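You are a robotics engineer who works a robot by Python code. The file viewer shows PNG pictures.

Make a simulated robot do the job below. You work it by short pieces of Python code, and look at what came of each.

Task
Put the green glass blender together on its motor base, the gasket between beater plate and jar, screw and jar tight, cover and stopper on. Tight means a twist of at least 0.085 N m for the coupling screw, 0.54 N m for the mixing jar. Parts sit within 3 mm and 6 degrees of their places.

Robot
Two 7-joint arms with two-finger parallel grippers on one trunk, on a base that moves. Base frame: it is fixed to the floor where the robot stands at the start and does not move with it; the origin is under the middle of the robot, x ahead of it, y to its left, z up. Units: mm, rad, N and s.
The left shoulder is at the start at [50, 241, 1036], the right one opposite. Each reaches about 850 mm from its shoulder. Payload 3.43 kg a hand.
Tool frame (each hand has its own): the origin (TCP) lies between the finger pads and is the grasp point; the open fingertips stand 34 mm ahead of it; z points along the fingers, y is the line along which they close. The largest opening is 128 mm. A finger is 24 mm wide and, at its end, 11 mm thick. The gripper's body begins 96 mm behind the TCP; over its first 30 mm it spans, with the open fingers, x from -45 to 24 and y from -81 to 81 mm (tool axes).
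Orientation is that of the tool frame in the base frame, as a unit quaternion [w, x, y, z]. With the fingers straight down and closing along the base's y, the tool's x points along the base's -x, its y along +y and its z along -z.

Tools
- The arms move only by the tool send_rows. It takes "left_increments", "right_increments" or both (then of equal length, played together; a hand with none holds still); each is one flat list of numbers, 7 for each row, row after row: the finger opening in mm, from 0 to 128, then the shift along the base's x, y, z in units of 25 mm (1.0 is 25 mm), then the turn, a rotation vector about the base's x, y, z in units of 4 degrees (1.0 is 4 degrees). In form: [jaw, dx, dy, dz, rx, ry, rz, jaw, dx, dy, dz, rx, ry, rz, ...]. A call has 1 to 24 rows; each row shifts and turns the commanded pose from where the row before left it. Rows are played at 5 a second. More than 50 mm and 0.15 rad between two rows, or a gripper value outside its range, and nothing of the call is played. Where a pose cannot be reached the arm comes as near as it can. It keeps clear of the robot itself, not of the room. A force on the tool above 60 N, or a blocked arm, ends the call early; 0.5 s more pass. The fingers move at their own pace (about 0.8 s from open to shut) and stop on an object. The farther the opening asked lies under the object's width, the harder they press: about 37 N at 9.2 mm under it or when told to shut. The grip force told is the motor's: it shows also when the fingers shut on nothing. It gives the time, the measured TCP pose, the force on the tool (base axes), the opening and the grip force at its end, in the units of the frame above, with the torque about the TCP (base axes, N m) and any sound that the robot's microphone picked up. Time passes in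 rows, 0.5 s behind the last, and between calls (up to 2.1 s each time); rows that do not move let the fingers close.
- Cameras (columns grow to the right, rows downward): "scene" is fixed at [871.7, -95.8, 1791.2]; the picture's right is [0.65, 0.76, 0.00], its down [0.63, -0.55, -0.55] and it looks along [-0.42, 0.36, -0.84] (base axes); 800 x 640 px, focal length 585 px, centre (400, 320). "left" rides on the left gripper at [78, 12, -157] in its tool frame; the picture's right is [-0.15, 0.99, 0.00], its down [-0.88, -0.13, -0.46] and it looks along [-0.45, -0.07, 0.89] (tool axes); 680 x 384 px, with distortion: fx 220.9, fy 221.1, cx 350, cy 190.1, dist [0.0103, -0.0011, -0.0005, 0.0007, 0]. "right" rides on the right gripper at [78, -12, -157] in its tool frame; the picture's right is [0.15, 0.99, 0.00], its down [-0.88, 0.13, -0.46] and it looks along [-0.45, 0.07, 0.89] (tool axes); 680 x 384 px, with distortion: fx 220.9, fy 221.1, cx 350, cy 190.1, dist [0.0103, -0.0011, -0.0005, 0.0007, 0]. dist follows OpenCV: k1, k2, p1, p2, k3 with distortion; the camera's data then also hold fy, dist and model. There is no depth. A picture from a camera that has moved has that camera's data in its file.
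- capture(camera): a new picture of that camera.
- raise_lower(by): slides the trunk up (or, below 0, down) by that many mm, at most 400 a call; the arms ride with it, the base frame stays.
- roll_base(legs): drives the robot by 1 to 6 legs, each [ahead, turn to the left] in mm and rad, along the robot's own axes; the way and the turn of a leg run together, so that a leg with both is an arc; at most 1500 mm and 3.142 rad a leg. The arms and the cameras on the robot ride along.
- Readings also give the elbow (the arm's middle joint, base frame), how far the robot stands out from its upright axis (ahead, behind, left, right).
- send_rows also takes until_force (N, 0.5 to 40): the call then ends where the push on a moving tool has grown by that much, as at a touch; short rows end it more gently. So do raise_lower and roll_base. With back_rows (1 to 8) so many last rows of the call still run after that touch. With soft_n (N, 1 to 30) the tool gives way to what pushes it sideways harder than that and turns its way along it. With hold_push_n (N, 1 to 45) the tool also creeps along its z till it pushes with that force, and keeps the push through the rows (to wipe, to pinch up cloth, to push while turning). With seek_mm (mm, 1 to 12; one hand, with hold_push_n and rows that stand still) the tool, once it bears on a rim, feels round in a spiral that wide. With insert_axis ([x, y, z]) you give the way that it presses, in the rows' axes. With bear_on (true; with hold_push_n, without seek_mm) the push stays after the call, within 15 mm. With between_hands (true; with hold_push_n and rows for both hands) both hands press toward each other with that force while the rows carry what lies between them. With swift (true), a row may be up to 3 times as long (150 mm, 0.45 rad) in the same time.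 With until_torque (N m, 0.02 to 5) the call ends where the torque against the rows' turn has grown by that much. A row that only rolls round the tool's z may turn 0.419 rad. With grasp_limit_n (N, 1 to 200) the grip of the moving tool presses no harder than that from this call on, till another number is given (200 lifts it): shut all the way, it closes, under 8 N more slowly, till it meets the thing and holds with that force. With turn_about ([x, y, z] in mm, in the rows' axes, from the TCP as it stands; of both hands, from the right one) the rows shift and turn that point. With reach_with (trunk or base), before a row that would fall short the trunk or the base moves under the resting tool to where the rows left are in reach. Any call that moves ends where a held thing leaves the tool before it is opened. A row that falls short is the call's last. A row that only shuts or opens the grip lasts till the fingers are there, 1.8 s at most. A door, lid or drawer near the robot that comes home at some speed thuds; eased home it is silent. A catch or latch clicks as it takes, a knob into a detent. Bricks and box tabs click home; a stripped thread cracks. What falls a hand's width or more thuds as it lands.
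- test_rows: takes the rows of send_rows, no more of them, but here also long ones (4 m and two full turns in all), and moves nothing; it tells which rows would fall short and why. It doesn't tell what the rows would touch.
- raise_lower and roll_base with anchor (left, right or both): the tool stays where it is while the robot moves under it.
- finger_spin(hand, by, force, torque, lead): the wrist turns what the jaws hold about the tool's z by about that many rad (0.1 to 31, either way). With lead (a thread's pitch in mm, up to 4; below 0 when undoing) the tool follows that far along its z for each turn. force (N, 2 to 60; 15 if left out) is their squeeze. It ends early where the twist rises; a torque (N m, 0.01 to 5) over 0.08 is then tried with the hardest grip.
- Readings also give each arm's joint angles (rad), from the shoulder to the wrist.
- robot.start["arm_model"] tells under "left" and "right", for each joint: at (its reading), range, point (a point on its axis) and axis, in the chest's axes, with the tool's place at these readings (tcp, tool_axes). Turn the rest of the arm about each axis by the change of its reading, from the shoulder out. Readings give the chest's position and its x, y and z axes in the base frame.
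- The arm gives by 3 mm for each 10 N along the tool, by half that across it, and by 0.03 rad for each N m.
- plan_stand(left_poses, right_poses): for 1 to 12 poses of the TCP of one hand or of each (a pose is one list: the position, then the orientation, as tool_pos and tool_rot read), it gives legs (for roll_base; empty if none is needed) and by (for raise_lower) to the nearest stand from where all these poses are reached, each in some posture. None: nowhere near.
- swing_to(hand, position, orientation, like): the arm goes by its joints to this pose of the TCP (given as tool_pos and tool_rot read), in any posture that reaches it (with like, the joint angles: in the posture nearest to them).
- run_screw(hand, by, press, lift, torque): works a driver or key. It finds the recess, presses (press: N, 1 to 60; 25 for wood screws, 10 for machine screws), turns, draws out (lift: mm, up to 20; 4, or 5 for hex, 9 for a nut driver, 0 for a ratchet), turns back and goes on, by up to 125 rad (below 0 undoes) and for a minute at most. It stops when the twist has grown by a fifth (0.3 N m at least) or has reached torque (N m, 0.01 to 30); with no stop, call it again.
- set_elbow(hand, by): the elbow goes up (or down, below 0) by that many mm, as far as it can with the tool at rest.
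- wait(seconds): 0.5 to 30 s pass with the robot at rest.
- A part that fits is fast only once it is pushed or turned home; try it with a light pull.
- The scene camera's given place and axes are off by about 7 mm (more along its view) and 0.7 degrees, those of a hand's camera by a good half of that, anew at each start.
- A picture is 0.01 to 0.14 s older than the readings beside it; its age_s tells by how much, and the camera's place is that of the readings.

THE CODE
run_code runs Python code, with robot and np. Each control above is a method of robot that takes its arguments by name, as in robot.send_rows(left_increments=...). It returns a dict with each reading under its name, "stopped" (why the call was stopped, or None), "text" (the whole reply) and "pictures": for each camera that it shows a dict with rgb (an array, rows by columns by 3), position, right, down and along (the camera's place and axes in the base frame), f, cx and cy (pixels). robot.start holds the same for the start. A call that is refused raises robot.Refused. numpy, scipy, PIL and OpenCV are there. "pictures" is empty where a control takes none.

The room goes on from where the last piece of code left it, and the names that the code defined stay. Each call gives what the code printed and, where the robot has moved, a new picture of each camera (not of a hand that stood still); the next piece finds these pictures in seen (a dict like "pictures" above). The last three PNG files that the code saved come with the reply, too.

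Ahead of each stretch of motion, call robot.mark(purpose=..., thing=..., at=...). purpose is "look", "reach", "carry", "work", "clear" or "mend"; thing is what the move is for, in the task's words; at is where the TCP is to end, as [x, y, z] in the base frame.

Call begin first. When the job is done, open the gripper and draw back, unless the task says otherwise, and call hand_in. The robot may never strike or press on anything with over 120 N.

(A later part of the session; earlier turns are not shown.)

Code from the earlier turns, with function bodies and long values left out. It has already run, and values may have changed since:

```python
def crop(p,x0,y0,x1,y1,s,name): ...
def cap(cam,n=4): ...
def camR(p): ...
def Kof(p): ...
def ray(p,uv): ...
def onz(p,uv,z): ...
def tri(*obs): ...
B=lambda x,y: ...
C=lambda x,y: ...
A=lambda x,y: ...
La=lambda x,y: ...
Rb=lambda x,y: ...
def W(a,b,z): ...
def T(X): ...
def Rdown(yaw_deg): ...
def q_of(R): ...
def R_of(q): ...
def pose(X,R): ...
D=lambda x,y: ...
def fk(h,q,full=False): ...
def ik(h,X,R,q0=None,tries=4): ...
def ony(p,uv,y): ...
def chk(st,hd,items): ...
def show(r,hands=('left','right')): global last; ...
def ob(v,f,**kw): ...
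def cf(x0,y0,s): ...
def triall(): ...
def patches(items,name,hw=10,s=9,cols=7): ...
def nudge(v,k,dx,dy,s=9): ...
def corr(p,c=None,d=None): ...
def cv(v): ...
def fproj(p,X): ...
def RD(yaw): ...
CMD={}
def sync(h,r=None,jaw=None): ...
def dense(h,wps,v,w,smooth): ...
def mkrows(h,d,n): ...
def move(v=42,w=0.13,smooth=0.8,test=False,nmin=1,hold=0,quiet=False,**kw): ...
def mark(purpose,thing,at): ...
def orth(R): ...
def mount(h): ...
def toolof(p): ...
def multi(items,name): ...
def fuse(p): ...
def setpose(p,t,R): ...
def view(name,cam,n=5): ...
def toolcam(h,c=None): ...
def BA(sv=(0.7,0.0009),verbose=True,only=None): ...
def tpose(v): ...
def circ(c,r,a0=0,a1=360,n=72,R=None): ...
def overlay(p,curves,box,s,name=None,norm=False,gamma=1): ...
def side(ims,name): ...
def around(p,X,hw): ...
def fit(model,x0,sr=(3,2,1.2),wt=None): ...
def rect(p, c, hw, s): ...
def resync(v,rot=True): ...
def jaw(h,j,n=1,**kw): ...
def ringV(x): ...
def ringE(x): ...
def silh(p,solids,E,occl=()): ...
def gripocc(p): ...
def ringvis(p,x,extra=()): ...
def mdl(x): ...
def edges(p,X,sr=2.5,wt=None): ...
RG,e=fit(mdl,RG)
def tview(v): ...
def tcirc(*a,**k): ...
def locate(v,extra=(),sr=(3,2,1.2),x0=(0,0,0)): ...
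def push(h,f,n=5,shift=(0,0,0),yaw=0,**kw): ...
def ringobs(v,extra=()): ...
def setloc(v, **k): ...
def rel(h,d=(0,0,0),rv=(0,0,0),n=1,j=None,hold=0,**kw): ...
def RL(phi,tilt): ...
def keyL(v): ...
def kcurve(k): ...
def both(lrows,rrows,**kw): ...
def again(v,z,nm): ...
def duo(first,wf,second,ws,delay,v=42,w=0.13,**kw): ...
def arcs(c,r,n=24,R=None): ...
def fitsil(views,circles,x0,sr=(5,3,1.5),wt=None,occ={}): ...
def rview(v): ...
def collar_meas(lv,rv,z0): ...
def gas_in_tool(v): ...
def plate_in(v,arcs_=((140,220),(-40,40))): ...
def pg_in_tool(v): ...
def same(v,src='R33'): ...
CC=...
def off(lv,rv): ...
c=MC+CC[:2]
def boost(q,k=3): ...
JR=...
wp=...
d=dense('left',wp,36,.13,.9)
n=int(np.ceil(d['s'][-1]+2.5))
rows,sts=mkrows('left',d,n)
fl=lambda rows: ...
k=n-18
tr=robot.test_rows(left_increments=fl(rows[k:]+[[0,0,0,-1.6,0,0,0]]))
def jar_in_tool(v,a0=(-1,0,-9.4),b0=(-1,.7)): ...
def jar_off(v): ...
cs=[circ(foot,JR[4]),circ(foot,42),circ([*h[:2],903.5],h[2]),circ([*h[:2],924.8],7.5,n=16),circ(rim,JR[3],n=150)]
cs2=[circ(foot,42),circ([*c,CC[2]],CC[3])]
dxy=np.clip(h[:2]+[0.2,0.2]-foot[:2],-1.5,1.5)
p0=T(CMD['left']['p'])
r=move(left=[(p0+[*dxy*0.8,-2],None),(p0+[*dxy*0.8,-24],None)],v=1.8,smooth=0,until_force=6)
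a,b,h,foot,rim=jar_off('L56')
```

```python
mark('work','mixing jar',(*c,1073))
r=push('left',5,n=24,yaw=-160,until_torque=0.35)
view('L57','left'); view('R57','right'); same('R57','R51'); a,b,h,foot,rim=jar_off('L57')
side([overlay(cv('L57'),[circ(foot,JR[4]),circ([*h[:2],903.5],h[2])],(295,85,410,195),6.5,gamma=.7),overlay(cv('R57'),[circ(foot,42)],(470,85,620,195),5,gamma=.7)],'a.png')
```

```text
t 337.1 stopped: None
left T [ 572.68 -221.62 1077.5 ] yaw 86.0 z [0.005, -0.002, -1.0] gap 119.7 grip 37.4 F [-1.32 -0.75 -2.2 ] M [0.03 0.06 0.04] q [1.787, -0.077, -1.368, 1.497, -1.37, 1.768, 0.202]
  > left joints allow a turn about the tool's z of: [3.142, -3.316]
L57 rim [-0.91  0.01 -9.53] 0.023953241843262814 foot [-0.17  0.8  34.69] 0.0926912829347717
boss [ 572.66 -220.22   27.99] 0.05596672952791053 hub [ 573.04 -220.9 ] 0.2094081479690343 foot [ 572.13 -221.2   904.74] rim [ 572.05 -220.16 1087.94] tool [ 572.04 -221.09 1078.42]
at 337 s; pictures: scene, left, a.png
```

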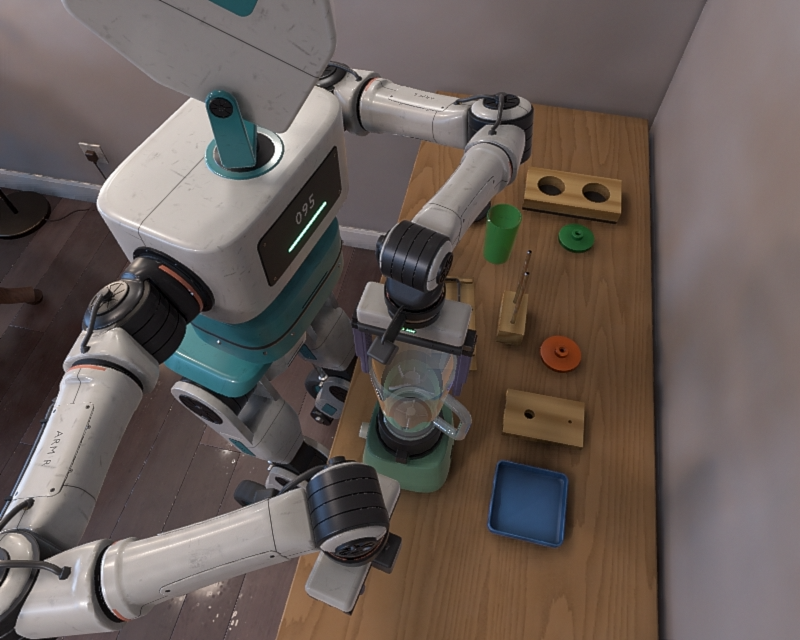

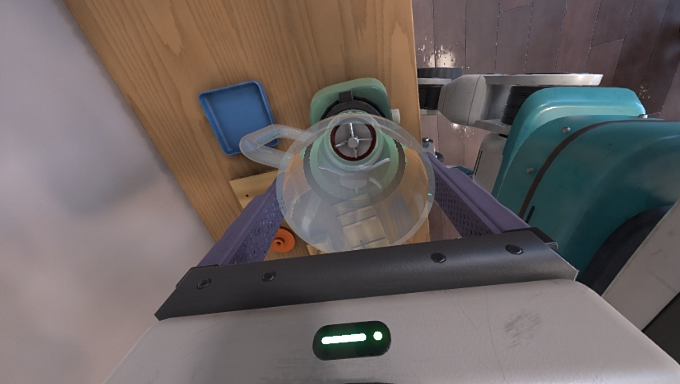

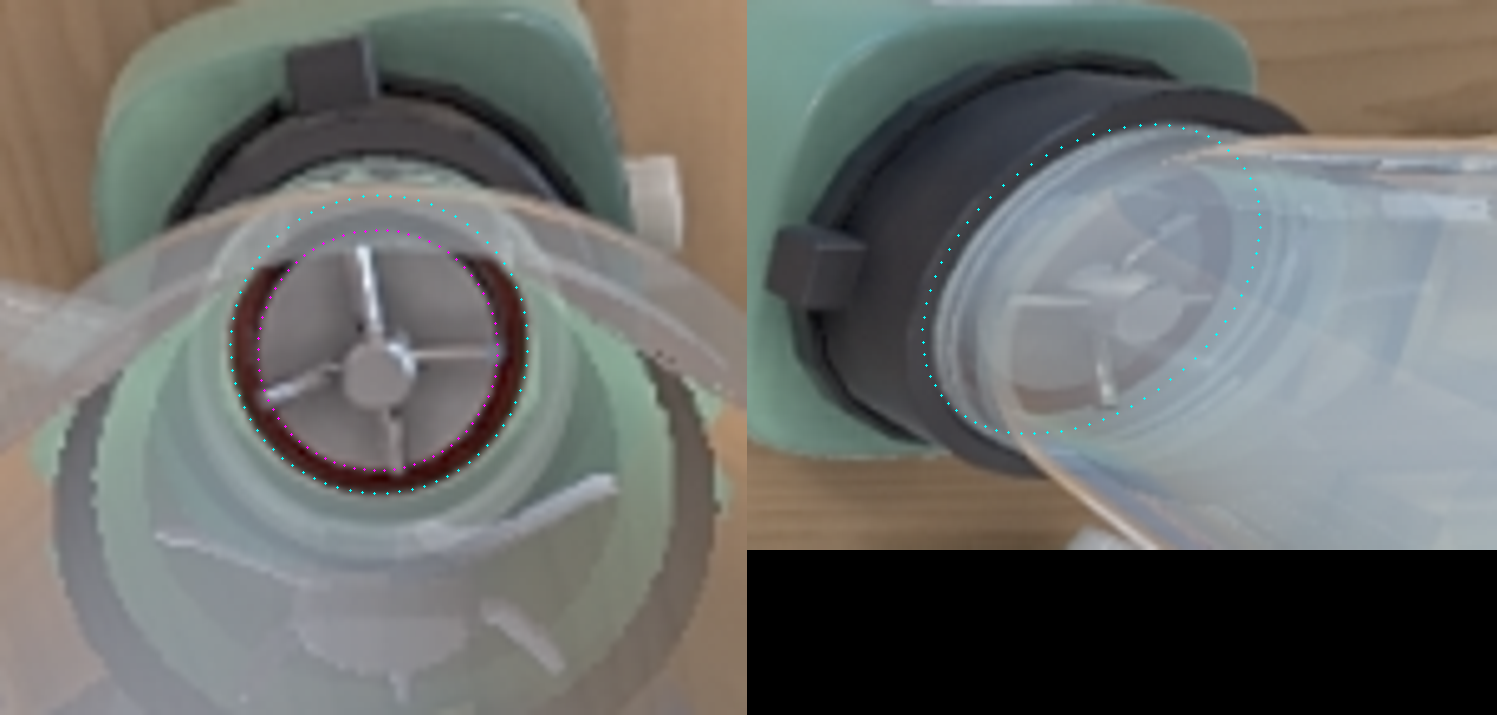

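```python
r=push('left',5,n=24,yaw=-160,until_torque=0.35)
view('L58','left'); view('R58','right'); same('R58','R51'); a,b,h,foot,rim=jar_off('L58')
side([overlay(cv('L58'),[circ(foot,JR[4]),circ([*h[:2],903.5],h[2])],(295,85,410,195),6.5,gamma=.7),overlay(cv('R58'),[circ(foot,42)],(470,85,620,195),5,gamma=.7)],'a.png')
```

```text
t 342.3 stopped: None
left T [ 571.69 -220.62 1076.7 ] yaw -74.0 z [-0.004, -0.001, -1.0] gap 119.7 grip 37.4 F [-0.31 -1.9  -6.4 ] M [-0.05 -0.05  0.06] q [1.688, -0.098, -1.272, 1.497, -1.468, 1.862, -2.578]
  > left joints allow a turn about the tool's z of: [0.349, -6.109]
L58 rim [-0.89 -0.06 -9.6 ] 0.09840249242141204 foot [-0.67  0.8  34.65] 0.09619801680111004
boss [ 571.93 -220.52   28.02] 0.08999938325729735 hub [ 572.89 -219.88] 0.11324048187366512 foot [ 571.44 -221.37  903.89] rim [ 571.63 -221.84 1087.09] tool [ 571.39 -220.97 1077.49]
at 342 s; pictures: scene, left, a.png
```

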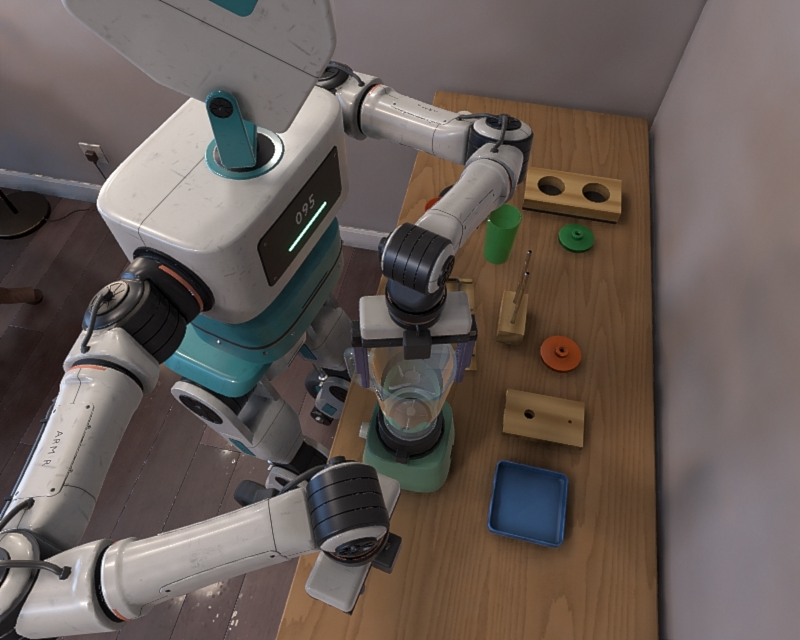

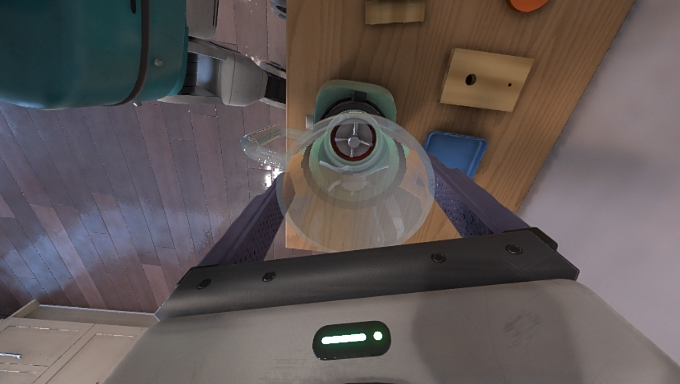

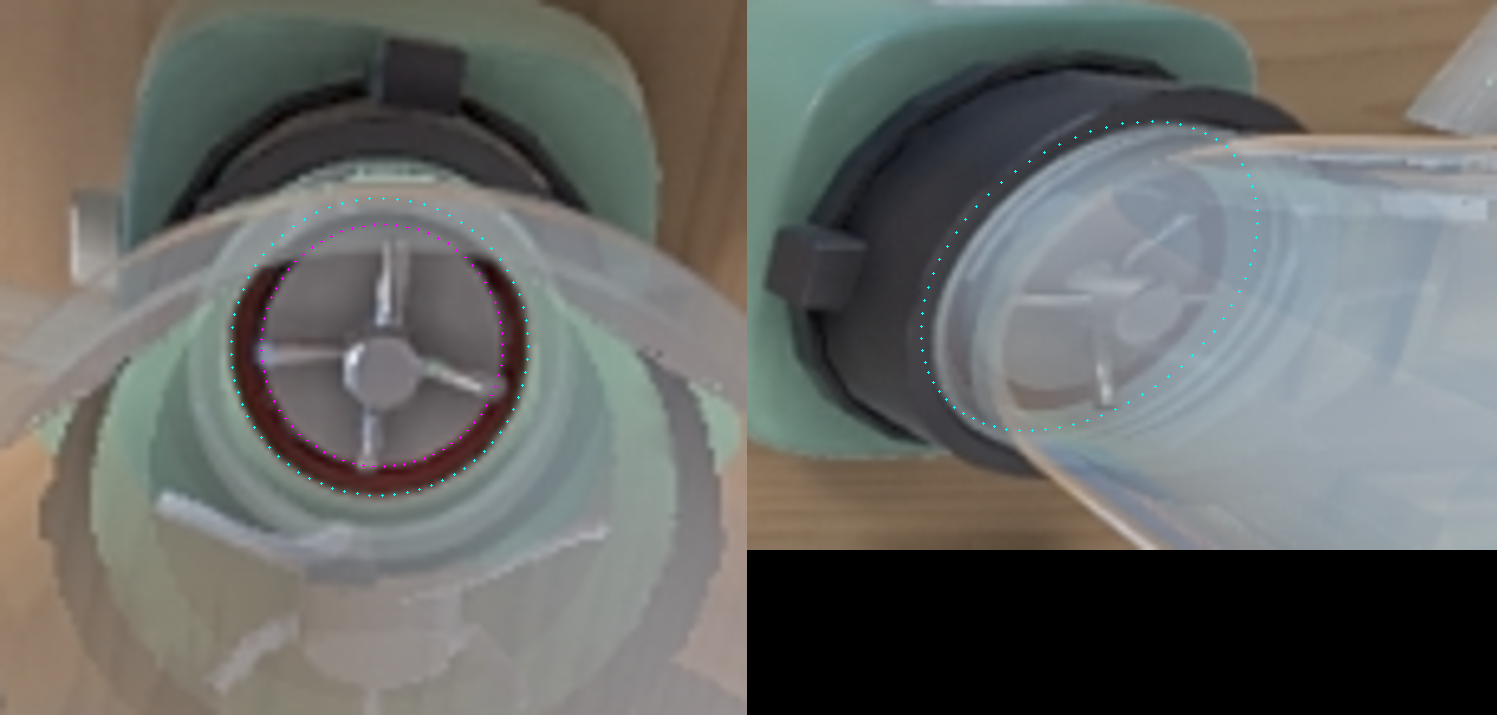

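```python
r=jaw('left',128)
view('L59','left'); a,b=jar_in_tool('L59'); resync('L59'); tp,tR=tpose('L59'); rim=T(tp+tR@a); p0=T(tp); print(rim,p0)
z0=rim[2]-9.5
r=move(left=[((*rim[:2],z0+10),-44),((*rim[:2],z0+38),45),((*rim[:2],z0+38),110),((*rim[:2],z0),231)],w=0.146,smooth=0.8)
view('L60','left'); a,b=jar_in_tool('L60',a0=(0,0,-9.5),b0=(0,0))
overlay(tview('L60'),[tcirc(a,JR[3]),tcirc([*b[:2],a[2]+183.2],JR[4])],(220,90,490,270),5,'a.png')
```

```text
t 343.3 stopped: None
left T [ 571.59 -220.42 1076.8 ] yaw -74.0 z [-0.004, -0.001, -1.0] gap 127.9 grip 0.0 F [0.1 0.3 0.8] M [0.02 0.01 0.03] q [1.688, -0.096, -1.272, 1.497, -1.466, 1.862, -2.578]
  > left joints allow a turn about the tool's z of: [0.349, -6.109]
L59 rim [-1.2  -0.38 -9.31] 0.05079673544952972 foot [-1.25  0.47 34.65] 0.0940304751056514
resync [0.09 0.45 0.86] [-0.14  0.67  0.09]
[ 571.79 -221.41 1086.87] [ 571.77 -220.16 1077.56]
t 351.8 stopped: None
left T [ 569.7  -221.75 1075.7 ] yaw -129.3 z [-0.002, -0.0, -1.0] gap 127.9 grip 0.0 F [ 0.72 -0.04 -0.1 ] M [-0.    0.01  0.02] q [2.332, -0.129, -1.953, 1.497, -0.731, 1.264, 2.45]
  > left joints allow a turn about the tool's z of: [5.76, -0.698]
   cmd [ 571.79 -221.41 1077.37] elbow [ 556.23   69.62 1386.3 ]
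L60 rim [ -0.03   0.44 -10.67] 0.051378241913775005 foot [ 0.88  0.79 34.67] 0.09171375590233441
at 352 s; pictures: scene, left, a.png
```

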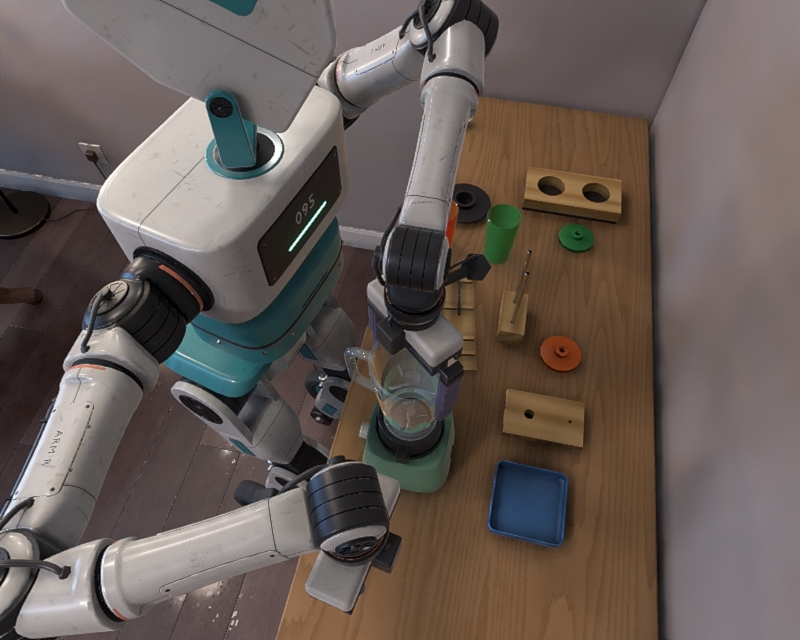

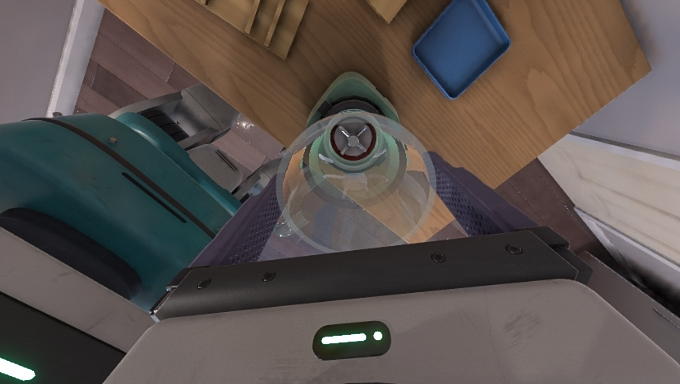

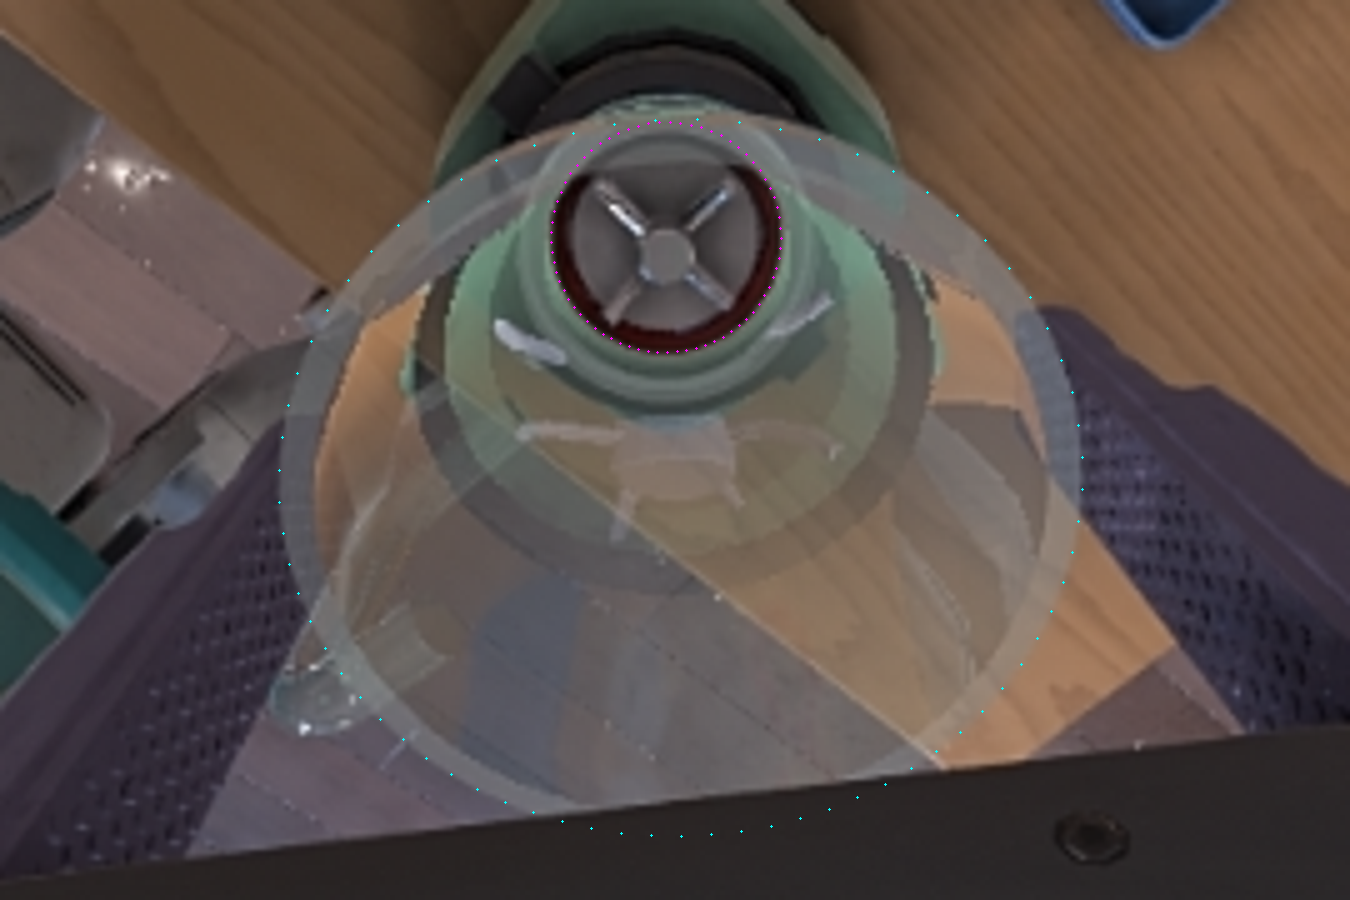

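```python
r=jaw('left',0)
r=push('left',4,n=24,yaw=-140,until_torque=0.25)
if not r['stopped']: r=push('left',4,n=24,yaw=-140,until_torque=0.25)
view('L61','left'); view('R61','right'); same('R61','R51'); a,b=jar_in_tool('L61',a0=(0,0,-10.6),b0=(0.8,0.8)); print(T(tpose('L61')[0]))
side([overlay(tview('L61'),[],(295,85,410,195),6.5,gamma=.7),overlay(cv('R61'),[np.concatenate(ringE(RG))[::3]],(440,60,620,195),4.3,gamma=.7)],'a.png')
```

```text
t 352.9 stopped: None
left T [ 570.36 -221.37 1074.9 ] yaw -129.1 z [-0.002, -0.0, -1.0] gap 119.0 grip 36.9 F [ 0.6 -0.2  0.1] M [-0.01 -0.   -0.01] q [2.332, -0.131, -1.953, 1.494, -0.731, 1.265, 2.45]
  > left joints allow a turn about the tool's z of: [5.76, -0.698]
t 358.1 stopped: None
left T [ 572.33 -220.6  1073.4 ] yaw 91.2 z [0.001, 0.003, -1.0] gap 119.0 grip 37.0 F [0.79 2.54 3.3 ] M [0.   0.   0.07] q [2.0, -0.059, -1.611, 1.501, -1.14, 1.541, 0.222]
  > left joints allow a turn about the tool's z of: [3.316, -3.142]
t 361.9 stopped: stopped in row 17 (left hand): the torque grew by the amount asked; the commanded pose is now the measured one
left T [ 571.29 -220.32 1071.4 ] yaw 3.1 z [0.002, -0.001, -1.0] gap 118.9 grip 37.3 F [-1.5   0.51  0.8 ] M [-0.23 -0.07 -0.04] q [1.857, -0.061, -1.466, 1.501, -1.292, 1.672, -1.267]
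  > left joints allow a turn about the tool's z of: [1.745, -4.712]
  > stopped in row 17 (left hand): the torque grew by the amount asked; the commanded pose is now the measured one
L61 rim [ -0.05  -0.08 -10.83] 0.08166537007468136 foot [ 0.78  0.26 34.69] 0.0781331558837855
[ 572.28 -221.04 1072.32]
at 362 s; pictures: scene, left, a.png
```

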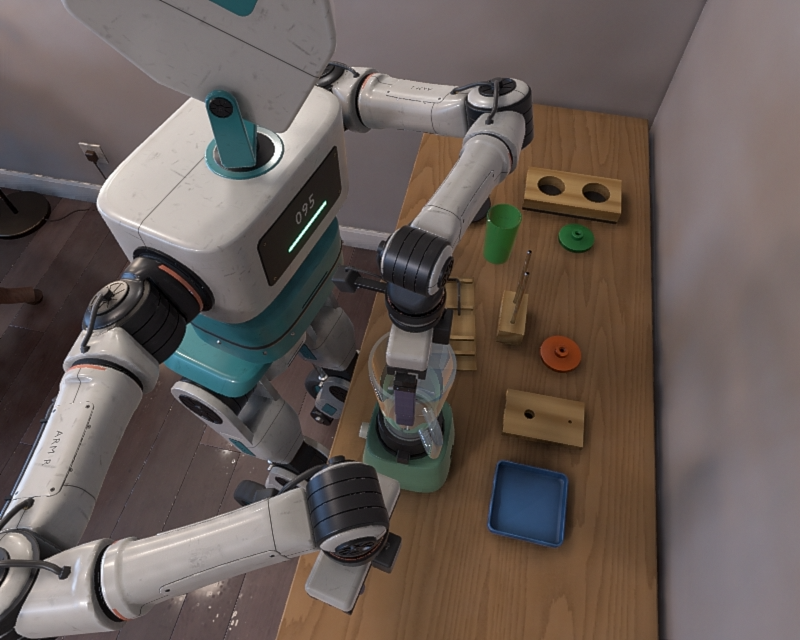

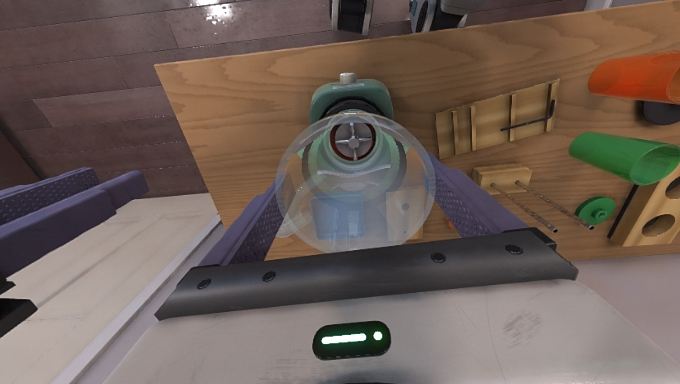

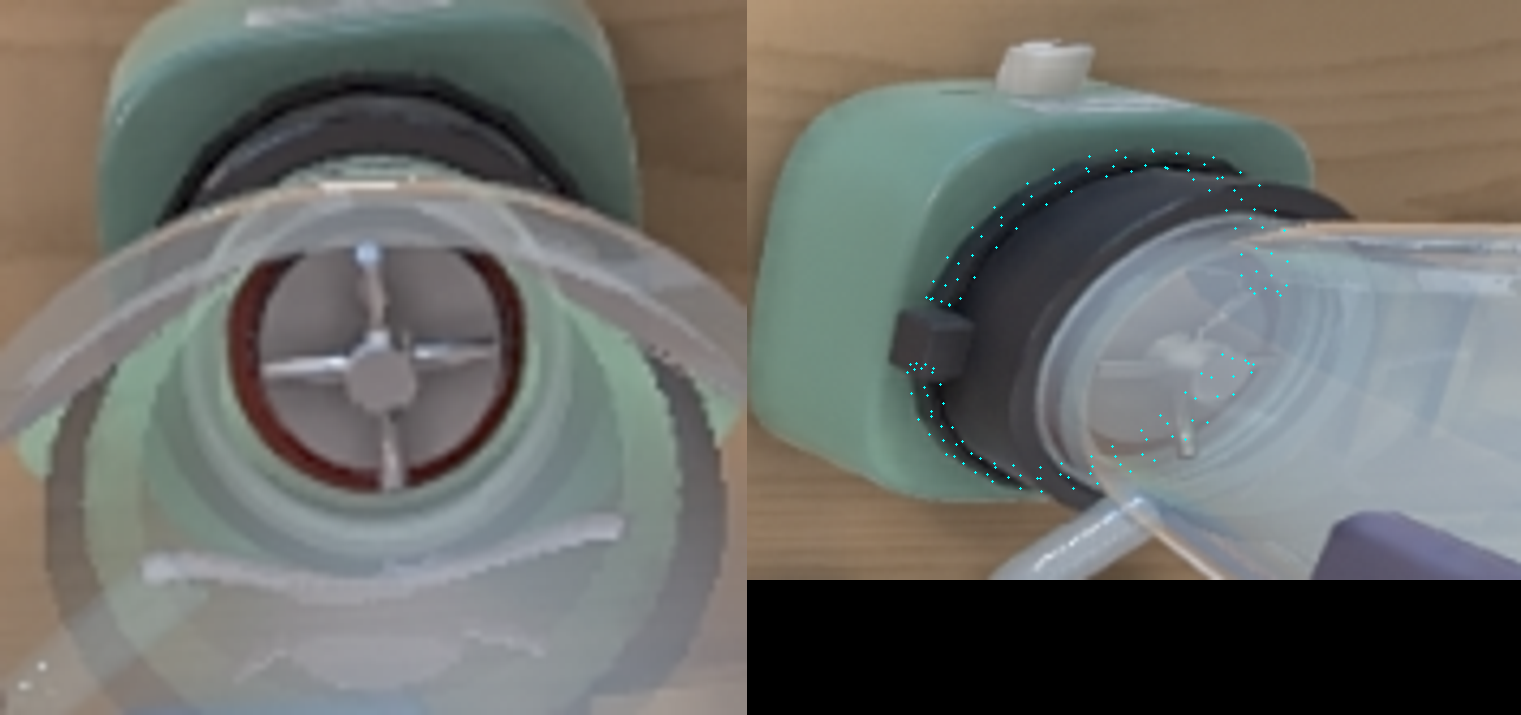

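```python
r=push('left',8,n=14,yaw=-14,until_torque=0.8)
view('L62','left'); view('R62','right'); same('R62','R51'); a,b=jar_in_tool('L62',a0=(0,0,-10.6),b0=(0.8,0.8)); print(T(tpose('L62')[0]))
side([overlay(tview('L62'),[],(295,85,410,195),6.5,gamma=.7),overlay(cv('R62'),[np.concatenate(ringE(RG))[::3]],(440,60,620,195),4.3,gamma=.7)],'a.png')
```

```text
t 363.5 stopped: stopped in row 6 (left hand): the torque grew by the amount asked; the commanded pose is now the measured one
left T [ 571.29 -220.32 1071.3 ] yaw 0.8 z [0.002, -0.001, -1.0] gap 118.9 grip 37.1 F [ 0.2 -0.4  1.6] M [-0.    0.03  0.07] q [1.855, -0.063, -1.463, 1.503, -1.295, 1.676, -1.307]
  > left joints allow a turn about the tool's z of: [1.745, -4.712]
  > stopped in row 6 (left hand): the torque grew by the amount asked; the commanded pose is now the measured one
L62 rim [ -0.05  -0.09 -10.82] 0.0971424945623906 foot [ 0.83  0.24 34.67] 0.09175430445947666
[ 572.6  -220.89 1071.62]
at 364 s; pictures: scene, a.png
```

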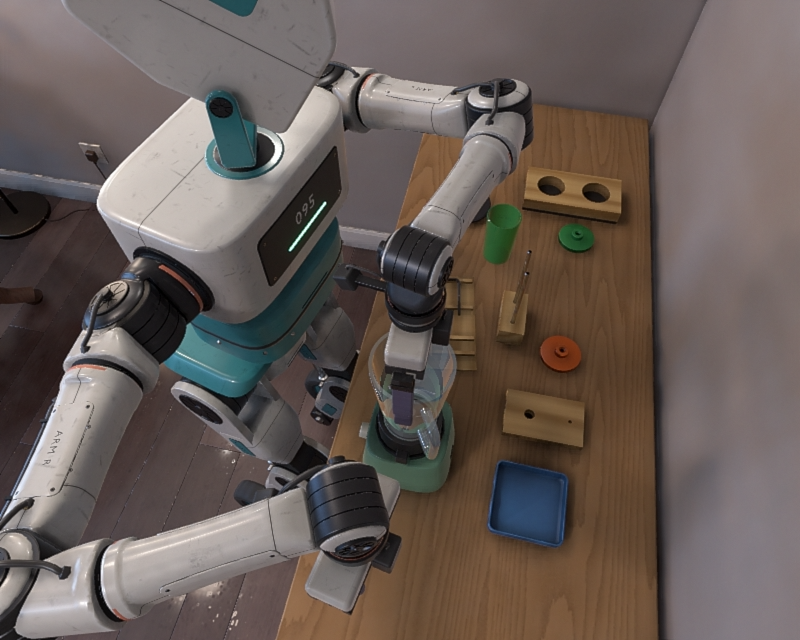

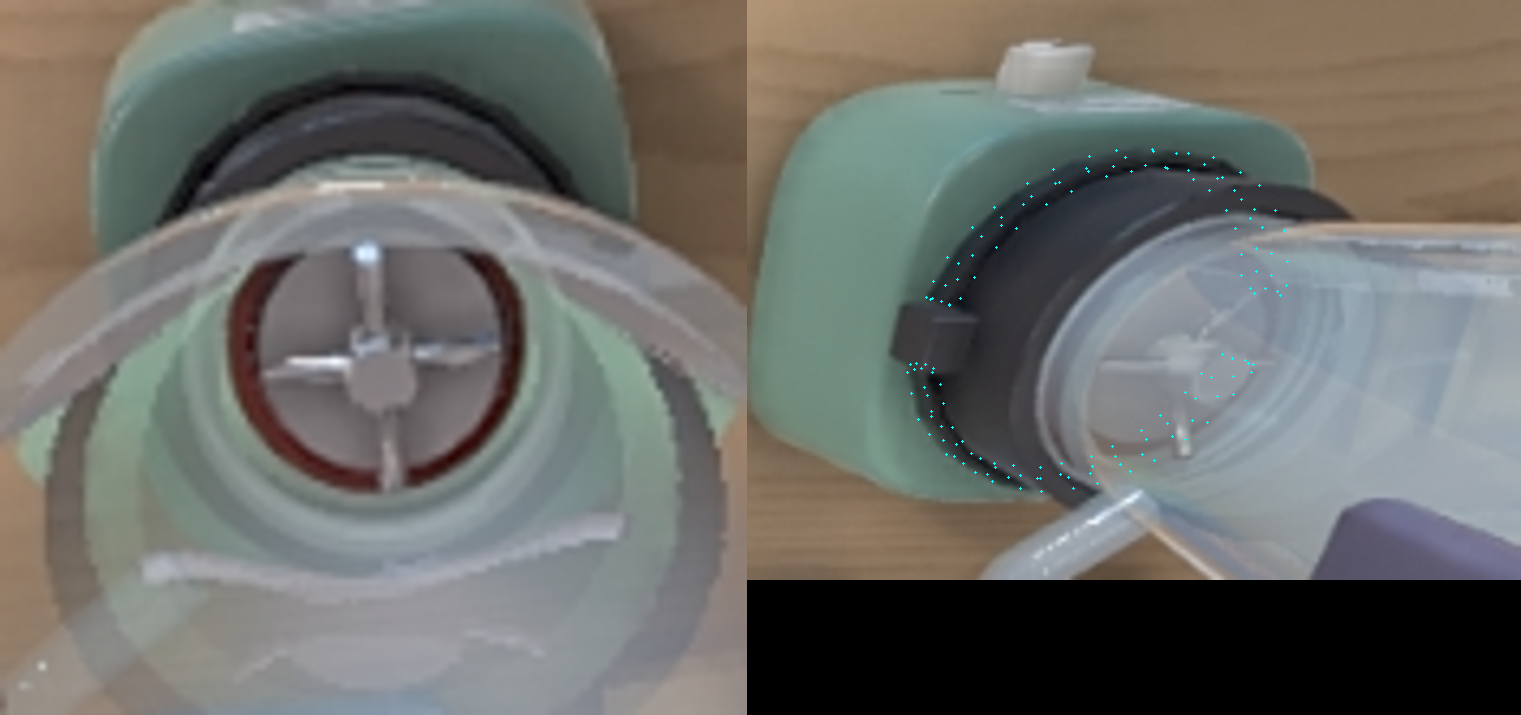

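```python
q=cv('S51'); 
for z in (770,780,790): print(T(onz(q,A(220,593),z)))
CV,e=fit(lambda x:[(q,circ(x[:3],x[3],-50,170,60)),(cv('L1'),circ(x[:3],x[3],-100,30,40))],[574,395,772,62],(5,3,1.5)); print('cover',CV,e)
mark('clear','mixing jar',(*c,1140))
r=jaw('left',128)
view('L63','left'); a,b=jar_in_tool('L63',a0=(0,0,-10.8),b0=(0.8,0.3)); resync('L63'); tp,tR=tpose('L63'); RIM=T(tp+tR@a); print('rim',RIM,'foot',T(tp+tR@np.array([b[0],b[1],a[2]+183.2])))
p0=T(tp)
wp=[(p0+[0,0,75],2,128),((585,-110,1140),12,110),((605,120,1010),35,80),((*CV[:2],975),50,70),((*CV[:2],850),50,70)]
tr=move(left=wp,test=True)
if 'every row' in tr['text'] and abs(CV[1]-395)<15:
    mark('reach','cover',(*CV[:2],812))
    r=move(left=wp,smooth=0.5)
    view('L64','left'); view('R64','right'); view('S64','scene'); same('R64','R51')
    overlay(cv('L64'),[circ(CV[:3],CV[3])],(270,85,440,235),7,'a.png',gamma=.55)
```

```text
[572.73 411.47 770.  ]
[573.39 401.57 780.  ]
[574.05 391.66 790.  ]
cover [573.98 391.61 776.69  62.32] 0.18509286588231916
t 364.1 stopped: None
left T [ 571.35 -220.24 1071.4 ] yaw 0.8 z [0.002, -0.001, -1.0] gap 127.9 grip 0.0 F [0.64 0.52 0.  ] M [-0.01 -0.   -0.01] q [1.854, -0.063, -1.463, 1.503, -1.295, 1.676, -1.307]
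  > left joints allow a turn about the tool's z of: [1.745, -4.712]
L63 rim [ -0.04  -0.16 -10.82] 0.08712984165447035 foot [ 0.78  0.12 34.67] 0.09398104575099772
resync [ 1.33 -0.52  0.41] [-1.21 -0.27  0.87]
rim [ 572.64 -220.98 1082.53] foot [ 572.21 -221.04  899.33]
every row is in reach
t 369.1 stopped: None
left T [574.71 389.6  849.9 ] yaw 49.9 z [-0.002, -0.004, -1.0] gap 71.0 grip 0.0 F [ 0.18 -0.26  0.1 ] M [ 0.04 -0.02  0.01] q [1.616, 2.016, -1.95, 2.154, -1.777, 1.3, -1.873]
  > left joints allow a turn about the tool's z of: [1.047, -4.887]
   cmd [573.98 391.61 850.  ] elbow [ 300.34  481.18 1170.5 ]
at 369 s; pictures: scene, left, a.png
```

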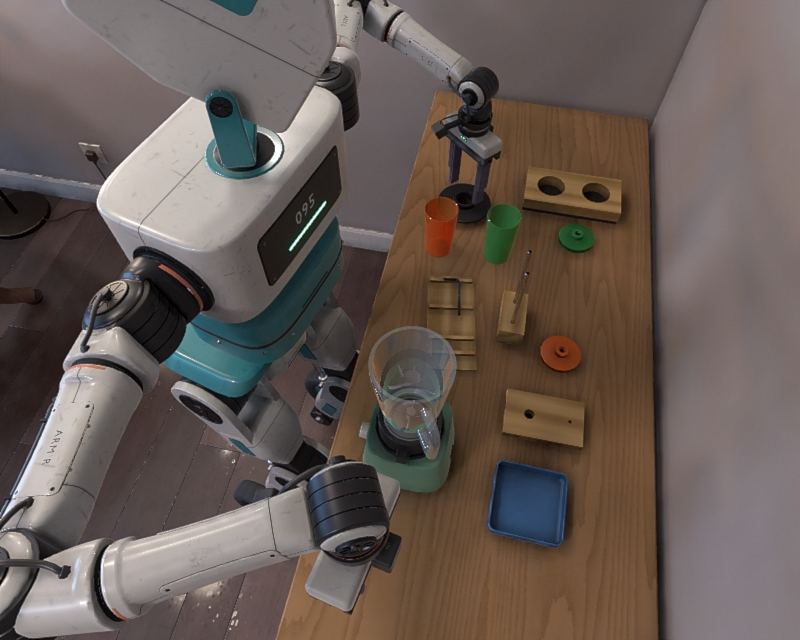

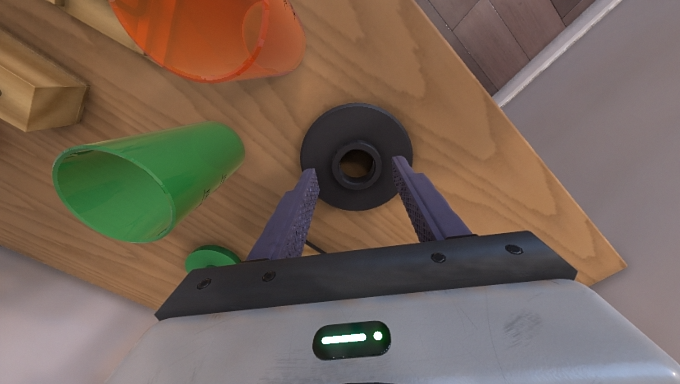

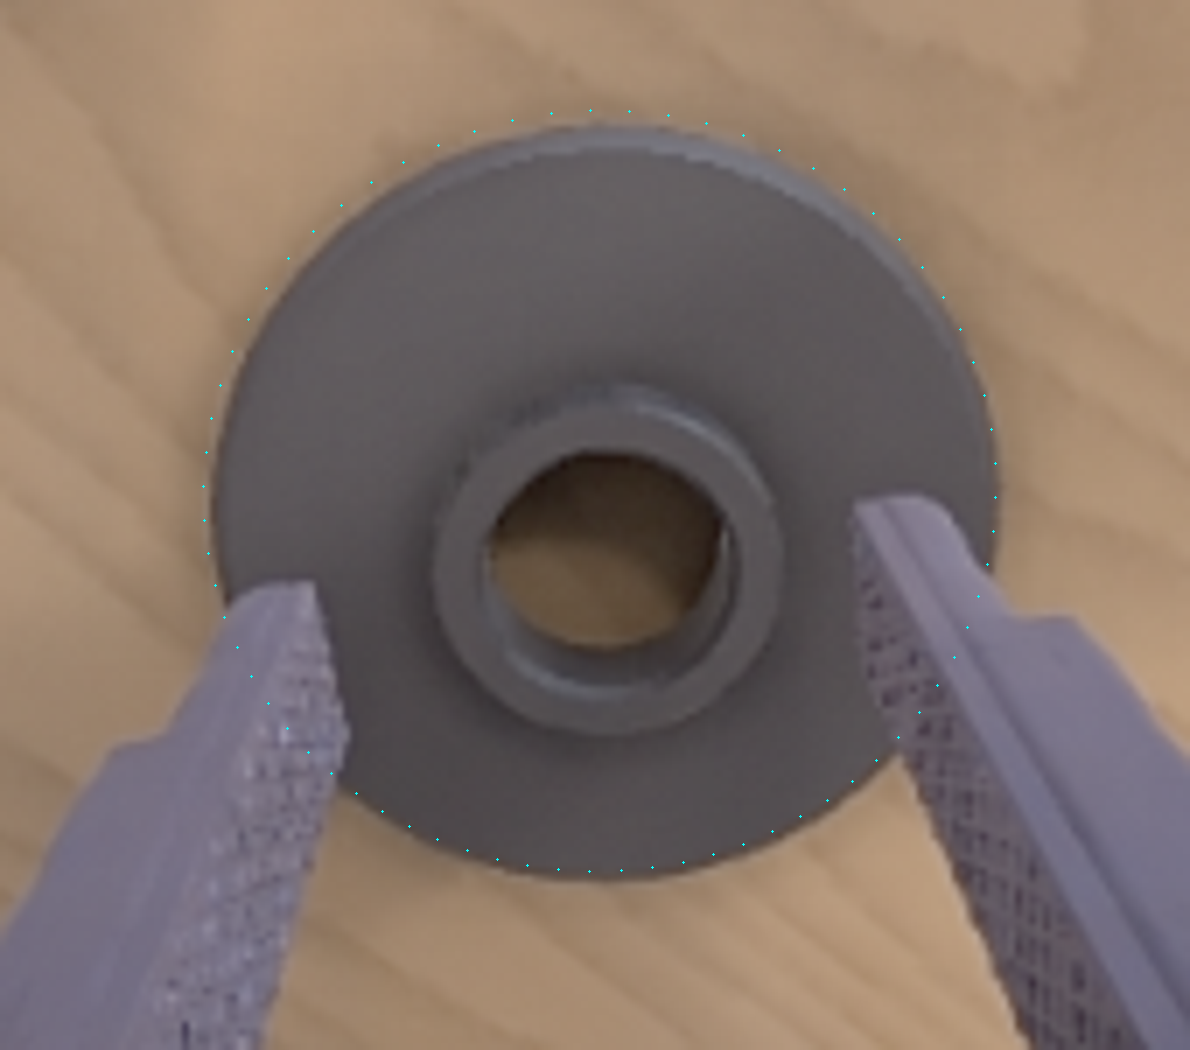

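```python
q=boost(cv('L64')); qs=boost(cv('S51')); q1=boost(cv('L1'))
def mdl(x):
    a,b,zt,r,zb,rb,da,db=x
    return [(q,circ([a,b,zt],r,5,95,30)),(q,circ([a,b,zt-1.5],r,140,160,10)),(q,circ([a,b,zt-1.5],r,300,325,10)),(q,circ([a,b,zt-3],r,170,290,30)),(q,circ([a,b,zb],rb,-30,130,30)),
            (qs,circ([a+da,b,zt],r,20,160,30)),(qs,circ([a+da,b,zt-3],r,-80,-10,20)),(q1,circ([a+db,b,zt-3],r,-110,-30,20)),(q1,circ([a+db,b,zt],r,10,70,20)),(q1,circ([a+db,b,zb],rb,0,60,10))]
CX,e=fit(mdl,[575,393.5,778,62.2,789,25.5,0,0],(3,2,1.2)); print(CX,e,T(tpose('L64')[0]))
cs=[circ(CX[:3],CX[3]),circ([*CX[:2],CX[4]],CX[5],n=30)]
side([overlay(cv('L64'),cs,(290,95,420,220),4,gamma=.55),overlay(cv('L1'),cs,(480,0,585,55),5,gamma=.55),overlay(cv('S51'),cs,(435,178,495,228),7,gamma=.55)],'a.png')
```

```text
[576.22 395.12 771.35  63.87 786.22  26.55  -3.22  -2.61] 0.10384156409429296 [574.69 389.79 851.  ]
at 369 s; pictures: a.png
```

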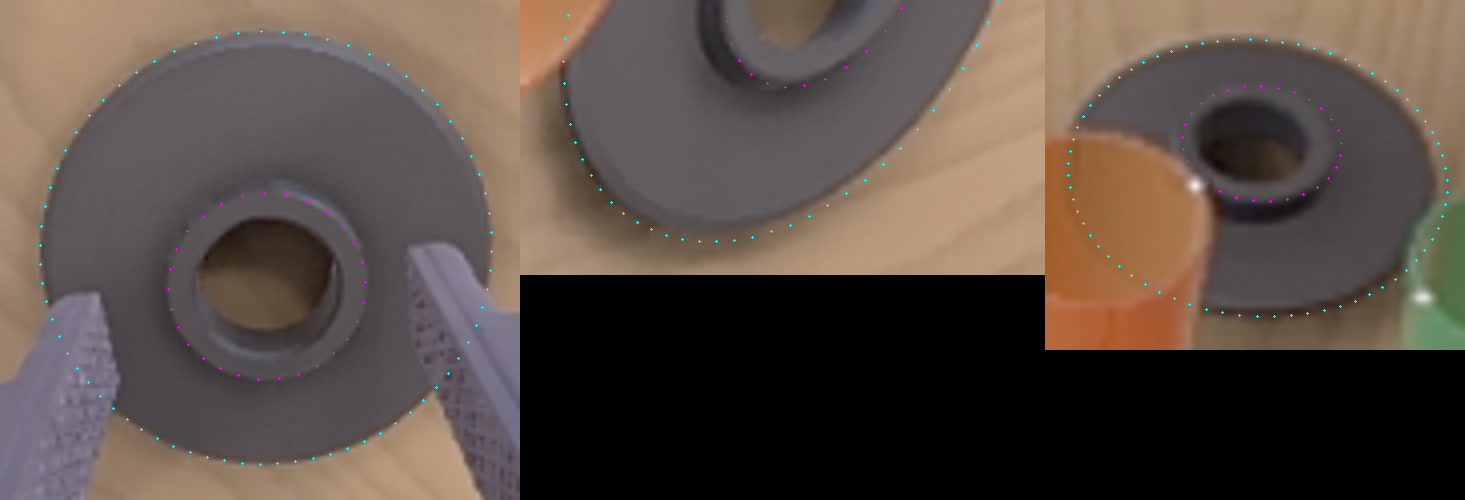

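```python
resync('L64')
r=move(left=[((575,393.7,832),50,66),((575,393.7,817),50,64)],v=10,quiet=True)
r=move(left=[((575,393.7,805),50,64)],v=1.5,until_force=3)
view('L65','left'); print(T(tpose('L65')[0]))
def cover_in_tool(v,zt=36.3):
    q=boost(tview(v))
    x,e=fit(lambda x:[(q,tcirc([x[0],x[1],zt+1],x[2],150,210,20)),(q,tcirc([x[0],x[1],zt+3.5],x[2],-75,75,50))],[0,0,63],(3,2,1.2)); print(v,'cover',x,e); return x
x=cover_in_tool('L65')
overlay(tview('L65'),[tcirc([x[0],x[1],38],x[2]),tcirc([x[0],x[1],22],26)],(270,90,440,250),6,'a.png',gamma=.55)
```

```text
resync [ 0.72 -1.82  1.  ] [-2.81  0.09 -0.37]
t 370.6 stopped: None
  > left joints allow a turn about the tool's z of: [1.047, -5.236]
t 372.3 stopped: stopped in row 6 (left hand): the force on the tool changed by as much as was asked; the commanded pose now lies on the row's line, as far along as the tool got
left T [574.25 393.96 812.5 ] yaw 49.9 z [-0.003, 0.006, -1.0] gap 65.1 grip 0.0 F [-0.2  0.4  0.5] M [-0.03 -0.04  0.01] q [1.597, 1.963, -2.066, 2.093, -1.833, 1.176, -1.857]
  > left joints allow a turn about the tool's z of: [1.047, -5.236]
  > stopped in row 6 (left hand): the force on the tool changed by as much as was asked; the commanded pose now lies on the row's line, as far along as the tool got
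   cmd [574.25 393.96 812.5 ] elbow [ 319.1   485.91 1169.8 ]
[575.11 394.44 812.68]
L65 cover [ 1.74 -0.   62.57] 0.19024671139894844
at 372 s; pictures: scene, left, a.png
```

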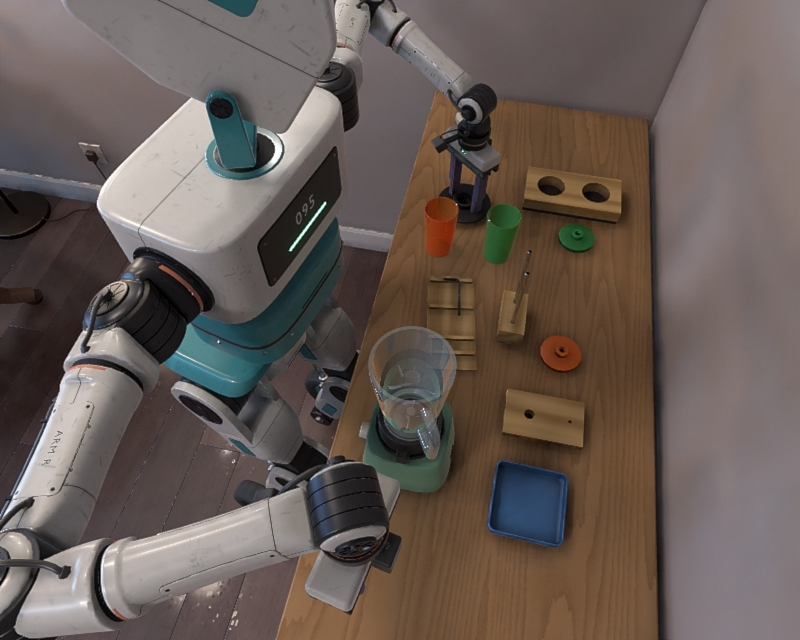

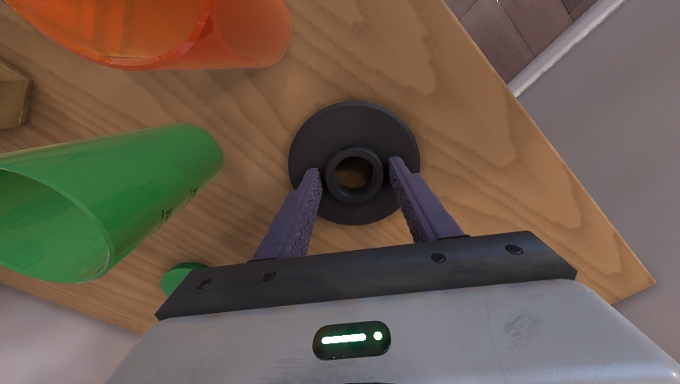

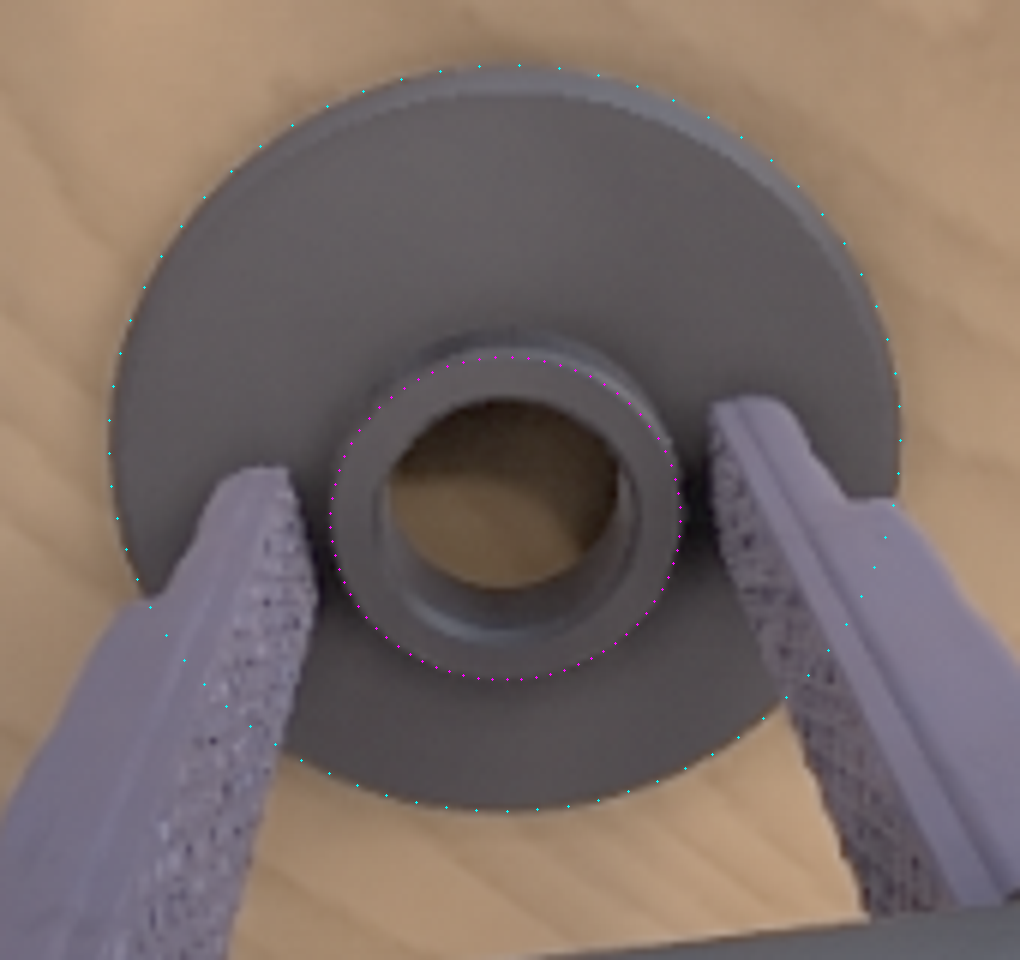

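```python
resync('L65'); r=jaw('left',0)
if 47<r['left_finger_gap']<55:
    p0=T(CMD['left']['p']); tg=RIM[:2]+1.5*np.array([np.cos(np.radians(20)),np.sin(np.radians(20))])
    mark('carry','cover',(*tg,1123))
    wp=[(p0+[0,0,160],50),((600,150,1020),40),((590,-70,1160),28),((*(tg+[2,25]),1165),21),((*tg,1146),20)]
    tr=move(left=wp+[((*tg,1118),20)],test=True)
    if 'every row' in tr['text']:
        r=move(left=wp,smooth=0.6)
        view('L66','left'); view('R66','right'); view('S66','scene'); same('R66','R51'); x=cover_in_tool('L66'); tp,tR=tpose('L66'); print(T(tp))
        cs=[circ(RIM,JR[3]),tcirc([x[0],x[1],38],x[2])@tR.T+tp]
        side([overlay(cv('L66'),cs,(275,80,435,240),5,gamma=.7),overlay(cv('S66'),cs,(355,305,470,430),6,gamma=.7)],'a.png')
```

```text
resync [0.86 0.48 0.18] [ 0.42 -0.57  0.97]
t 373.4 stopped: None
left T [574.37 394.12 812.8 ] yaw 49.9 z [-0.0, 0.004, -1.0] gap 53.0 grip 36.9 F [ 0.3 -0.1 -1. ] M [-0.03 -0.04 -0.02] q [1.597, 1.963, -2.065, 2.094, -1.833, 1.176, -1.855]
  > left joints allow a turn about the tool's z of: [1.047, -5.236]
every row is in reach
t 378.4 stopped: None
left T [ 575.05 -220.15 1146.3 ] yaw 19.9 z [0.002, -0.0, -1.0] gap 53.0 grip 36.7 F [-0.6  0.2 -0.5] M [0.01 0.   0.  ] q [2.04, -0.075, -1.445, 1.367, -1.127, 1.74, -1.056]
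  > left joints allow a turn about the tool's z of: [1.92, -4.538]
   cmd [ 574.05 -220.47 1146.  ] elbow [ 607.97   73.33 1322.5 ]
L66 cover [ 1.36 -0.   62.64] 0.1204366360844135
[ 574.4  -220.43 1146.69]
at 378 s; pictures: scene, left, a.png
```

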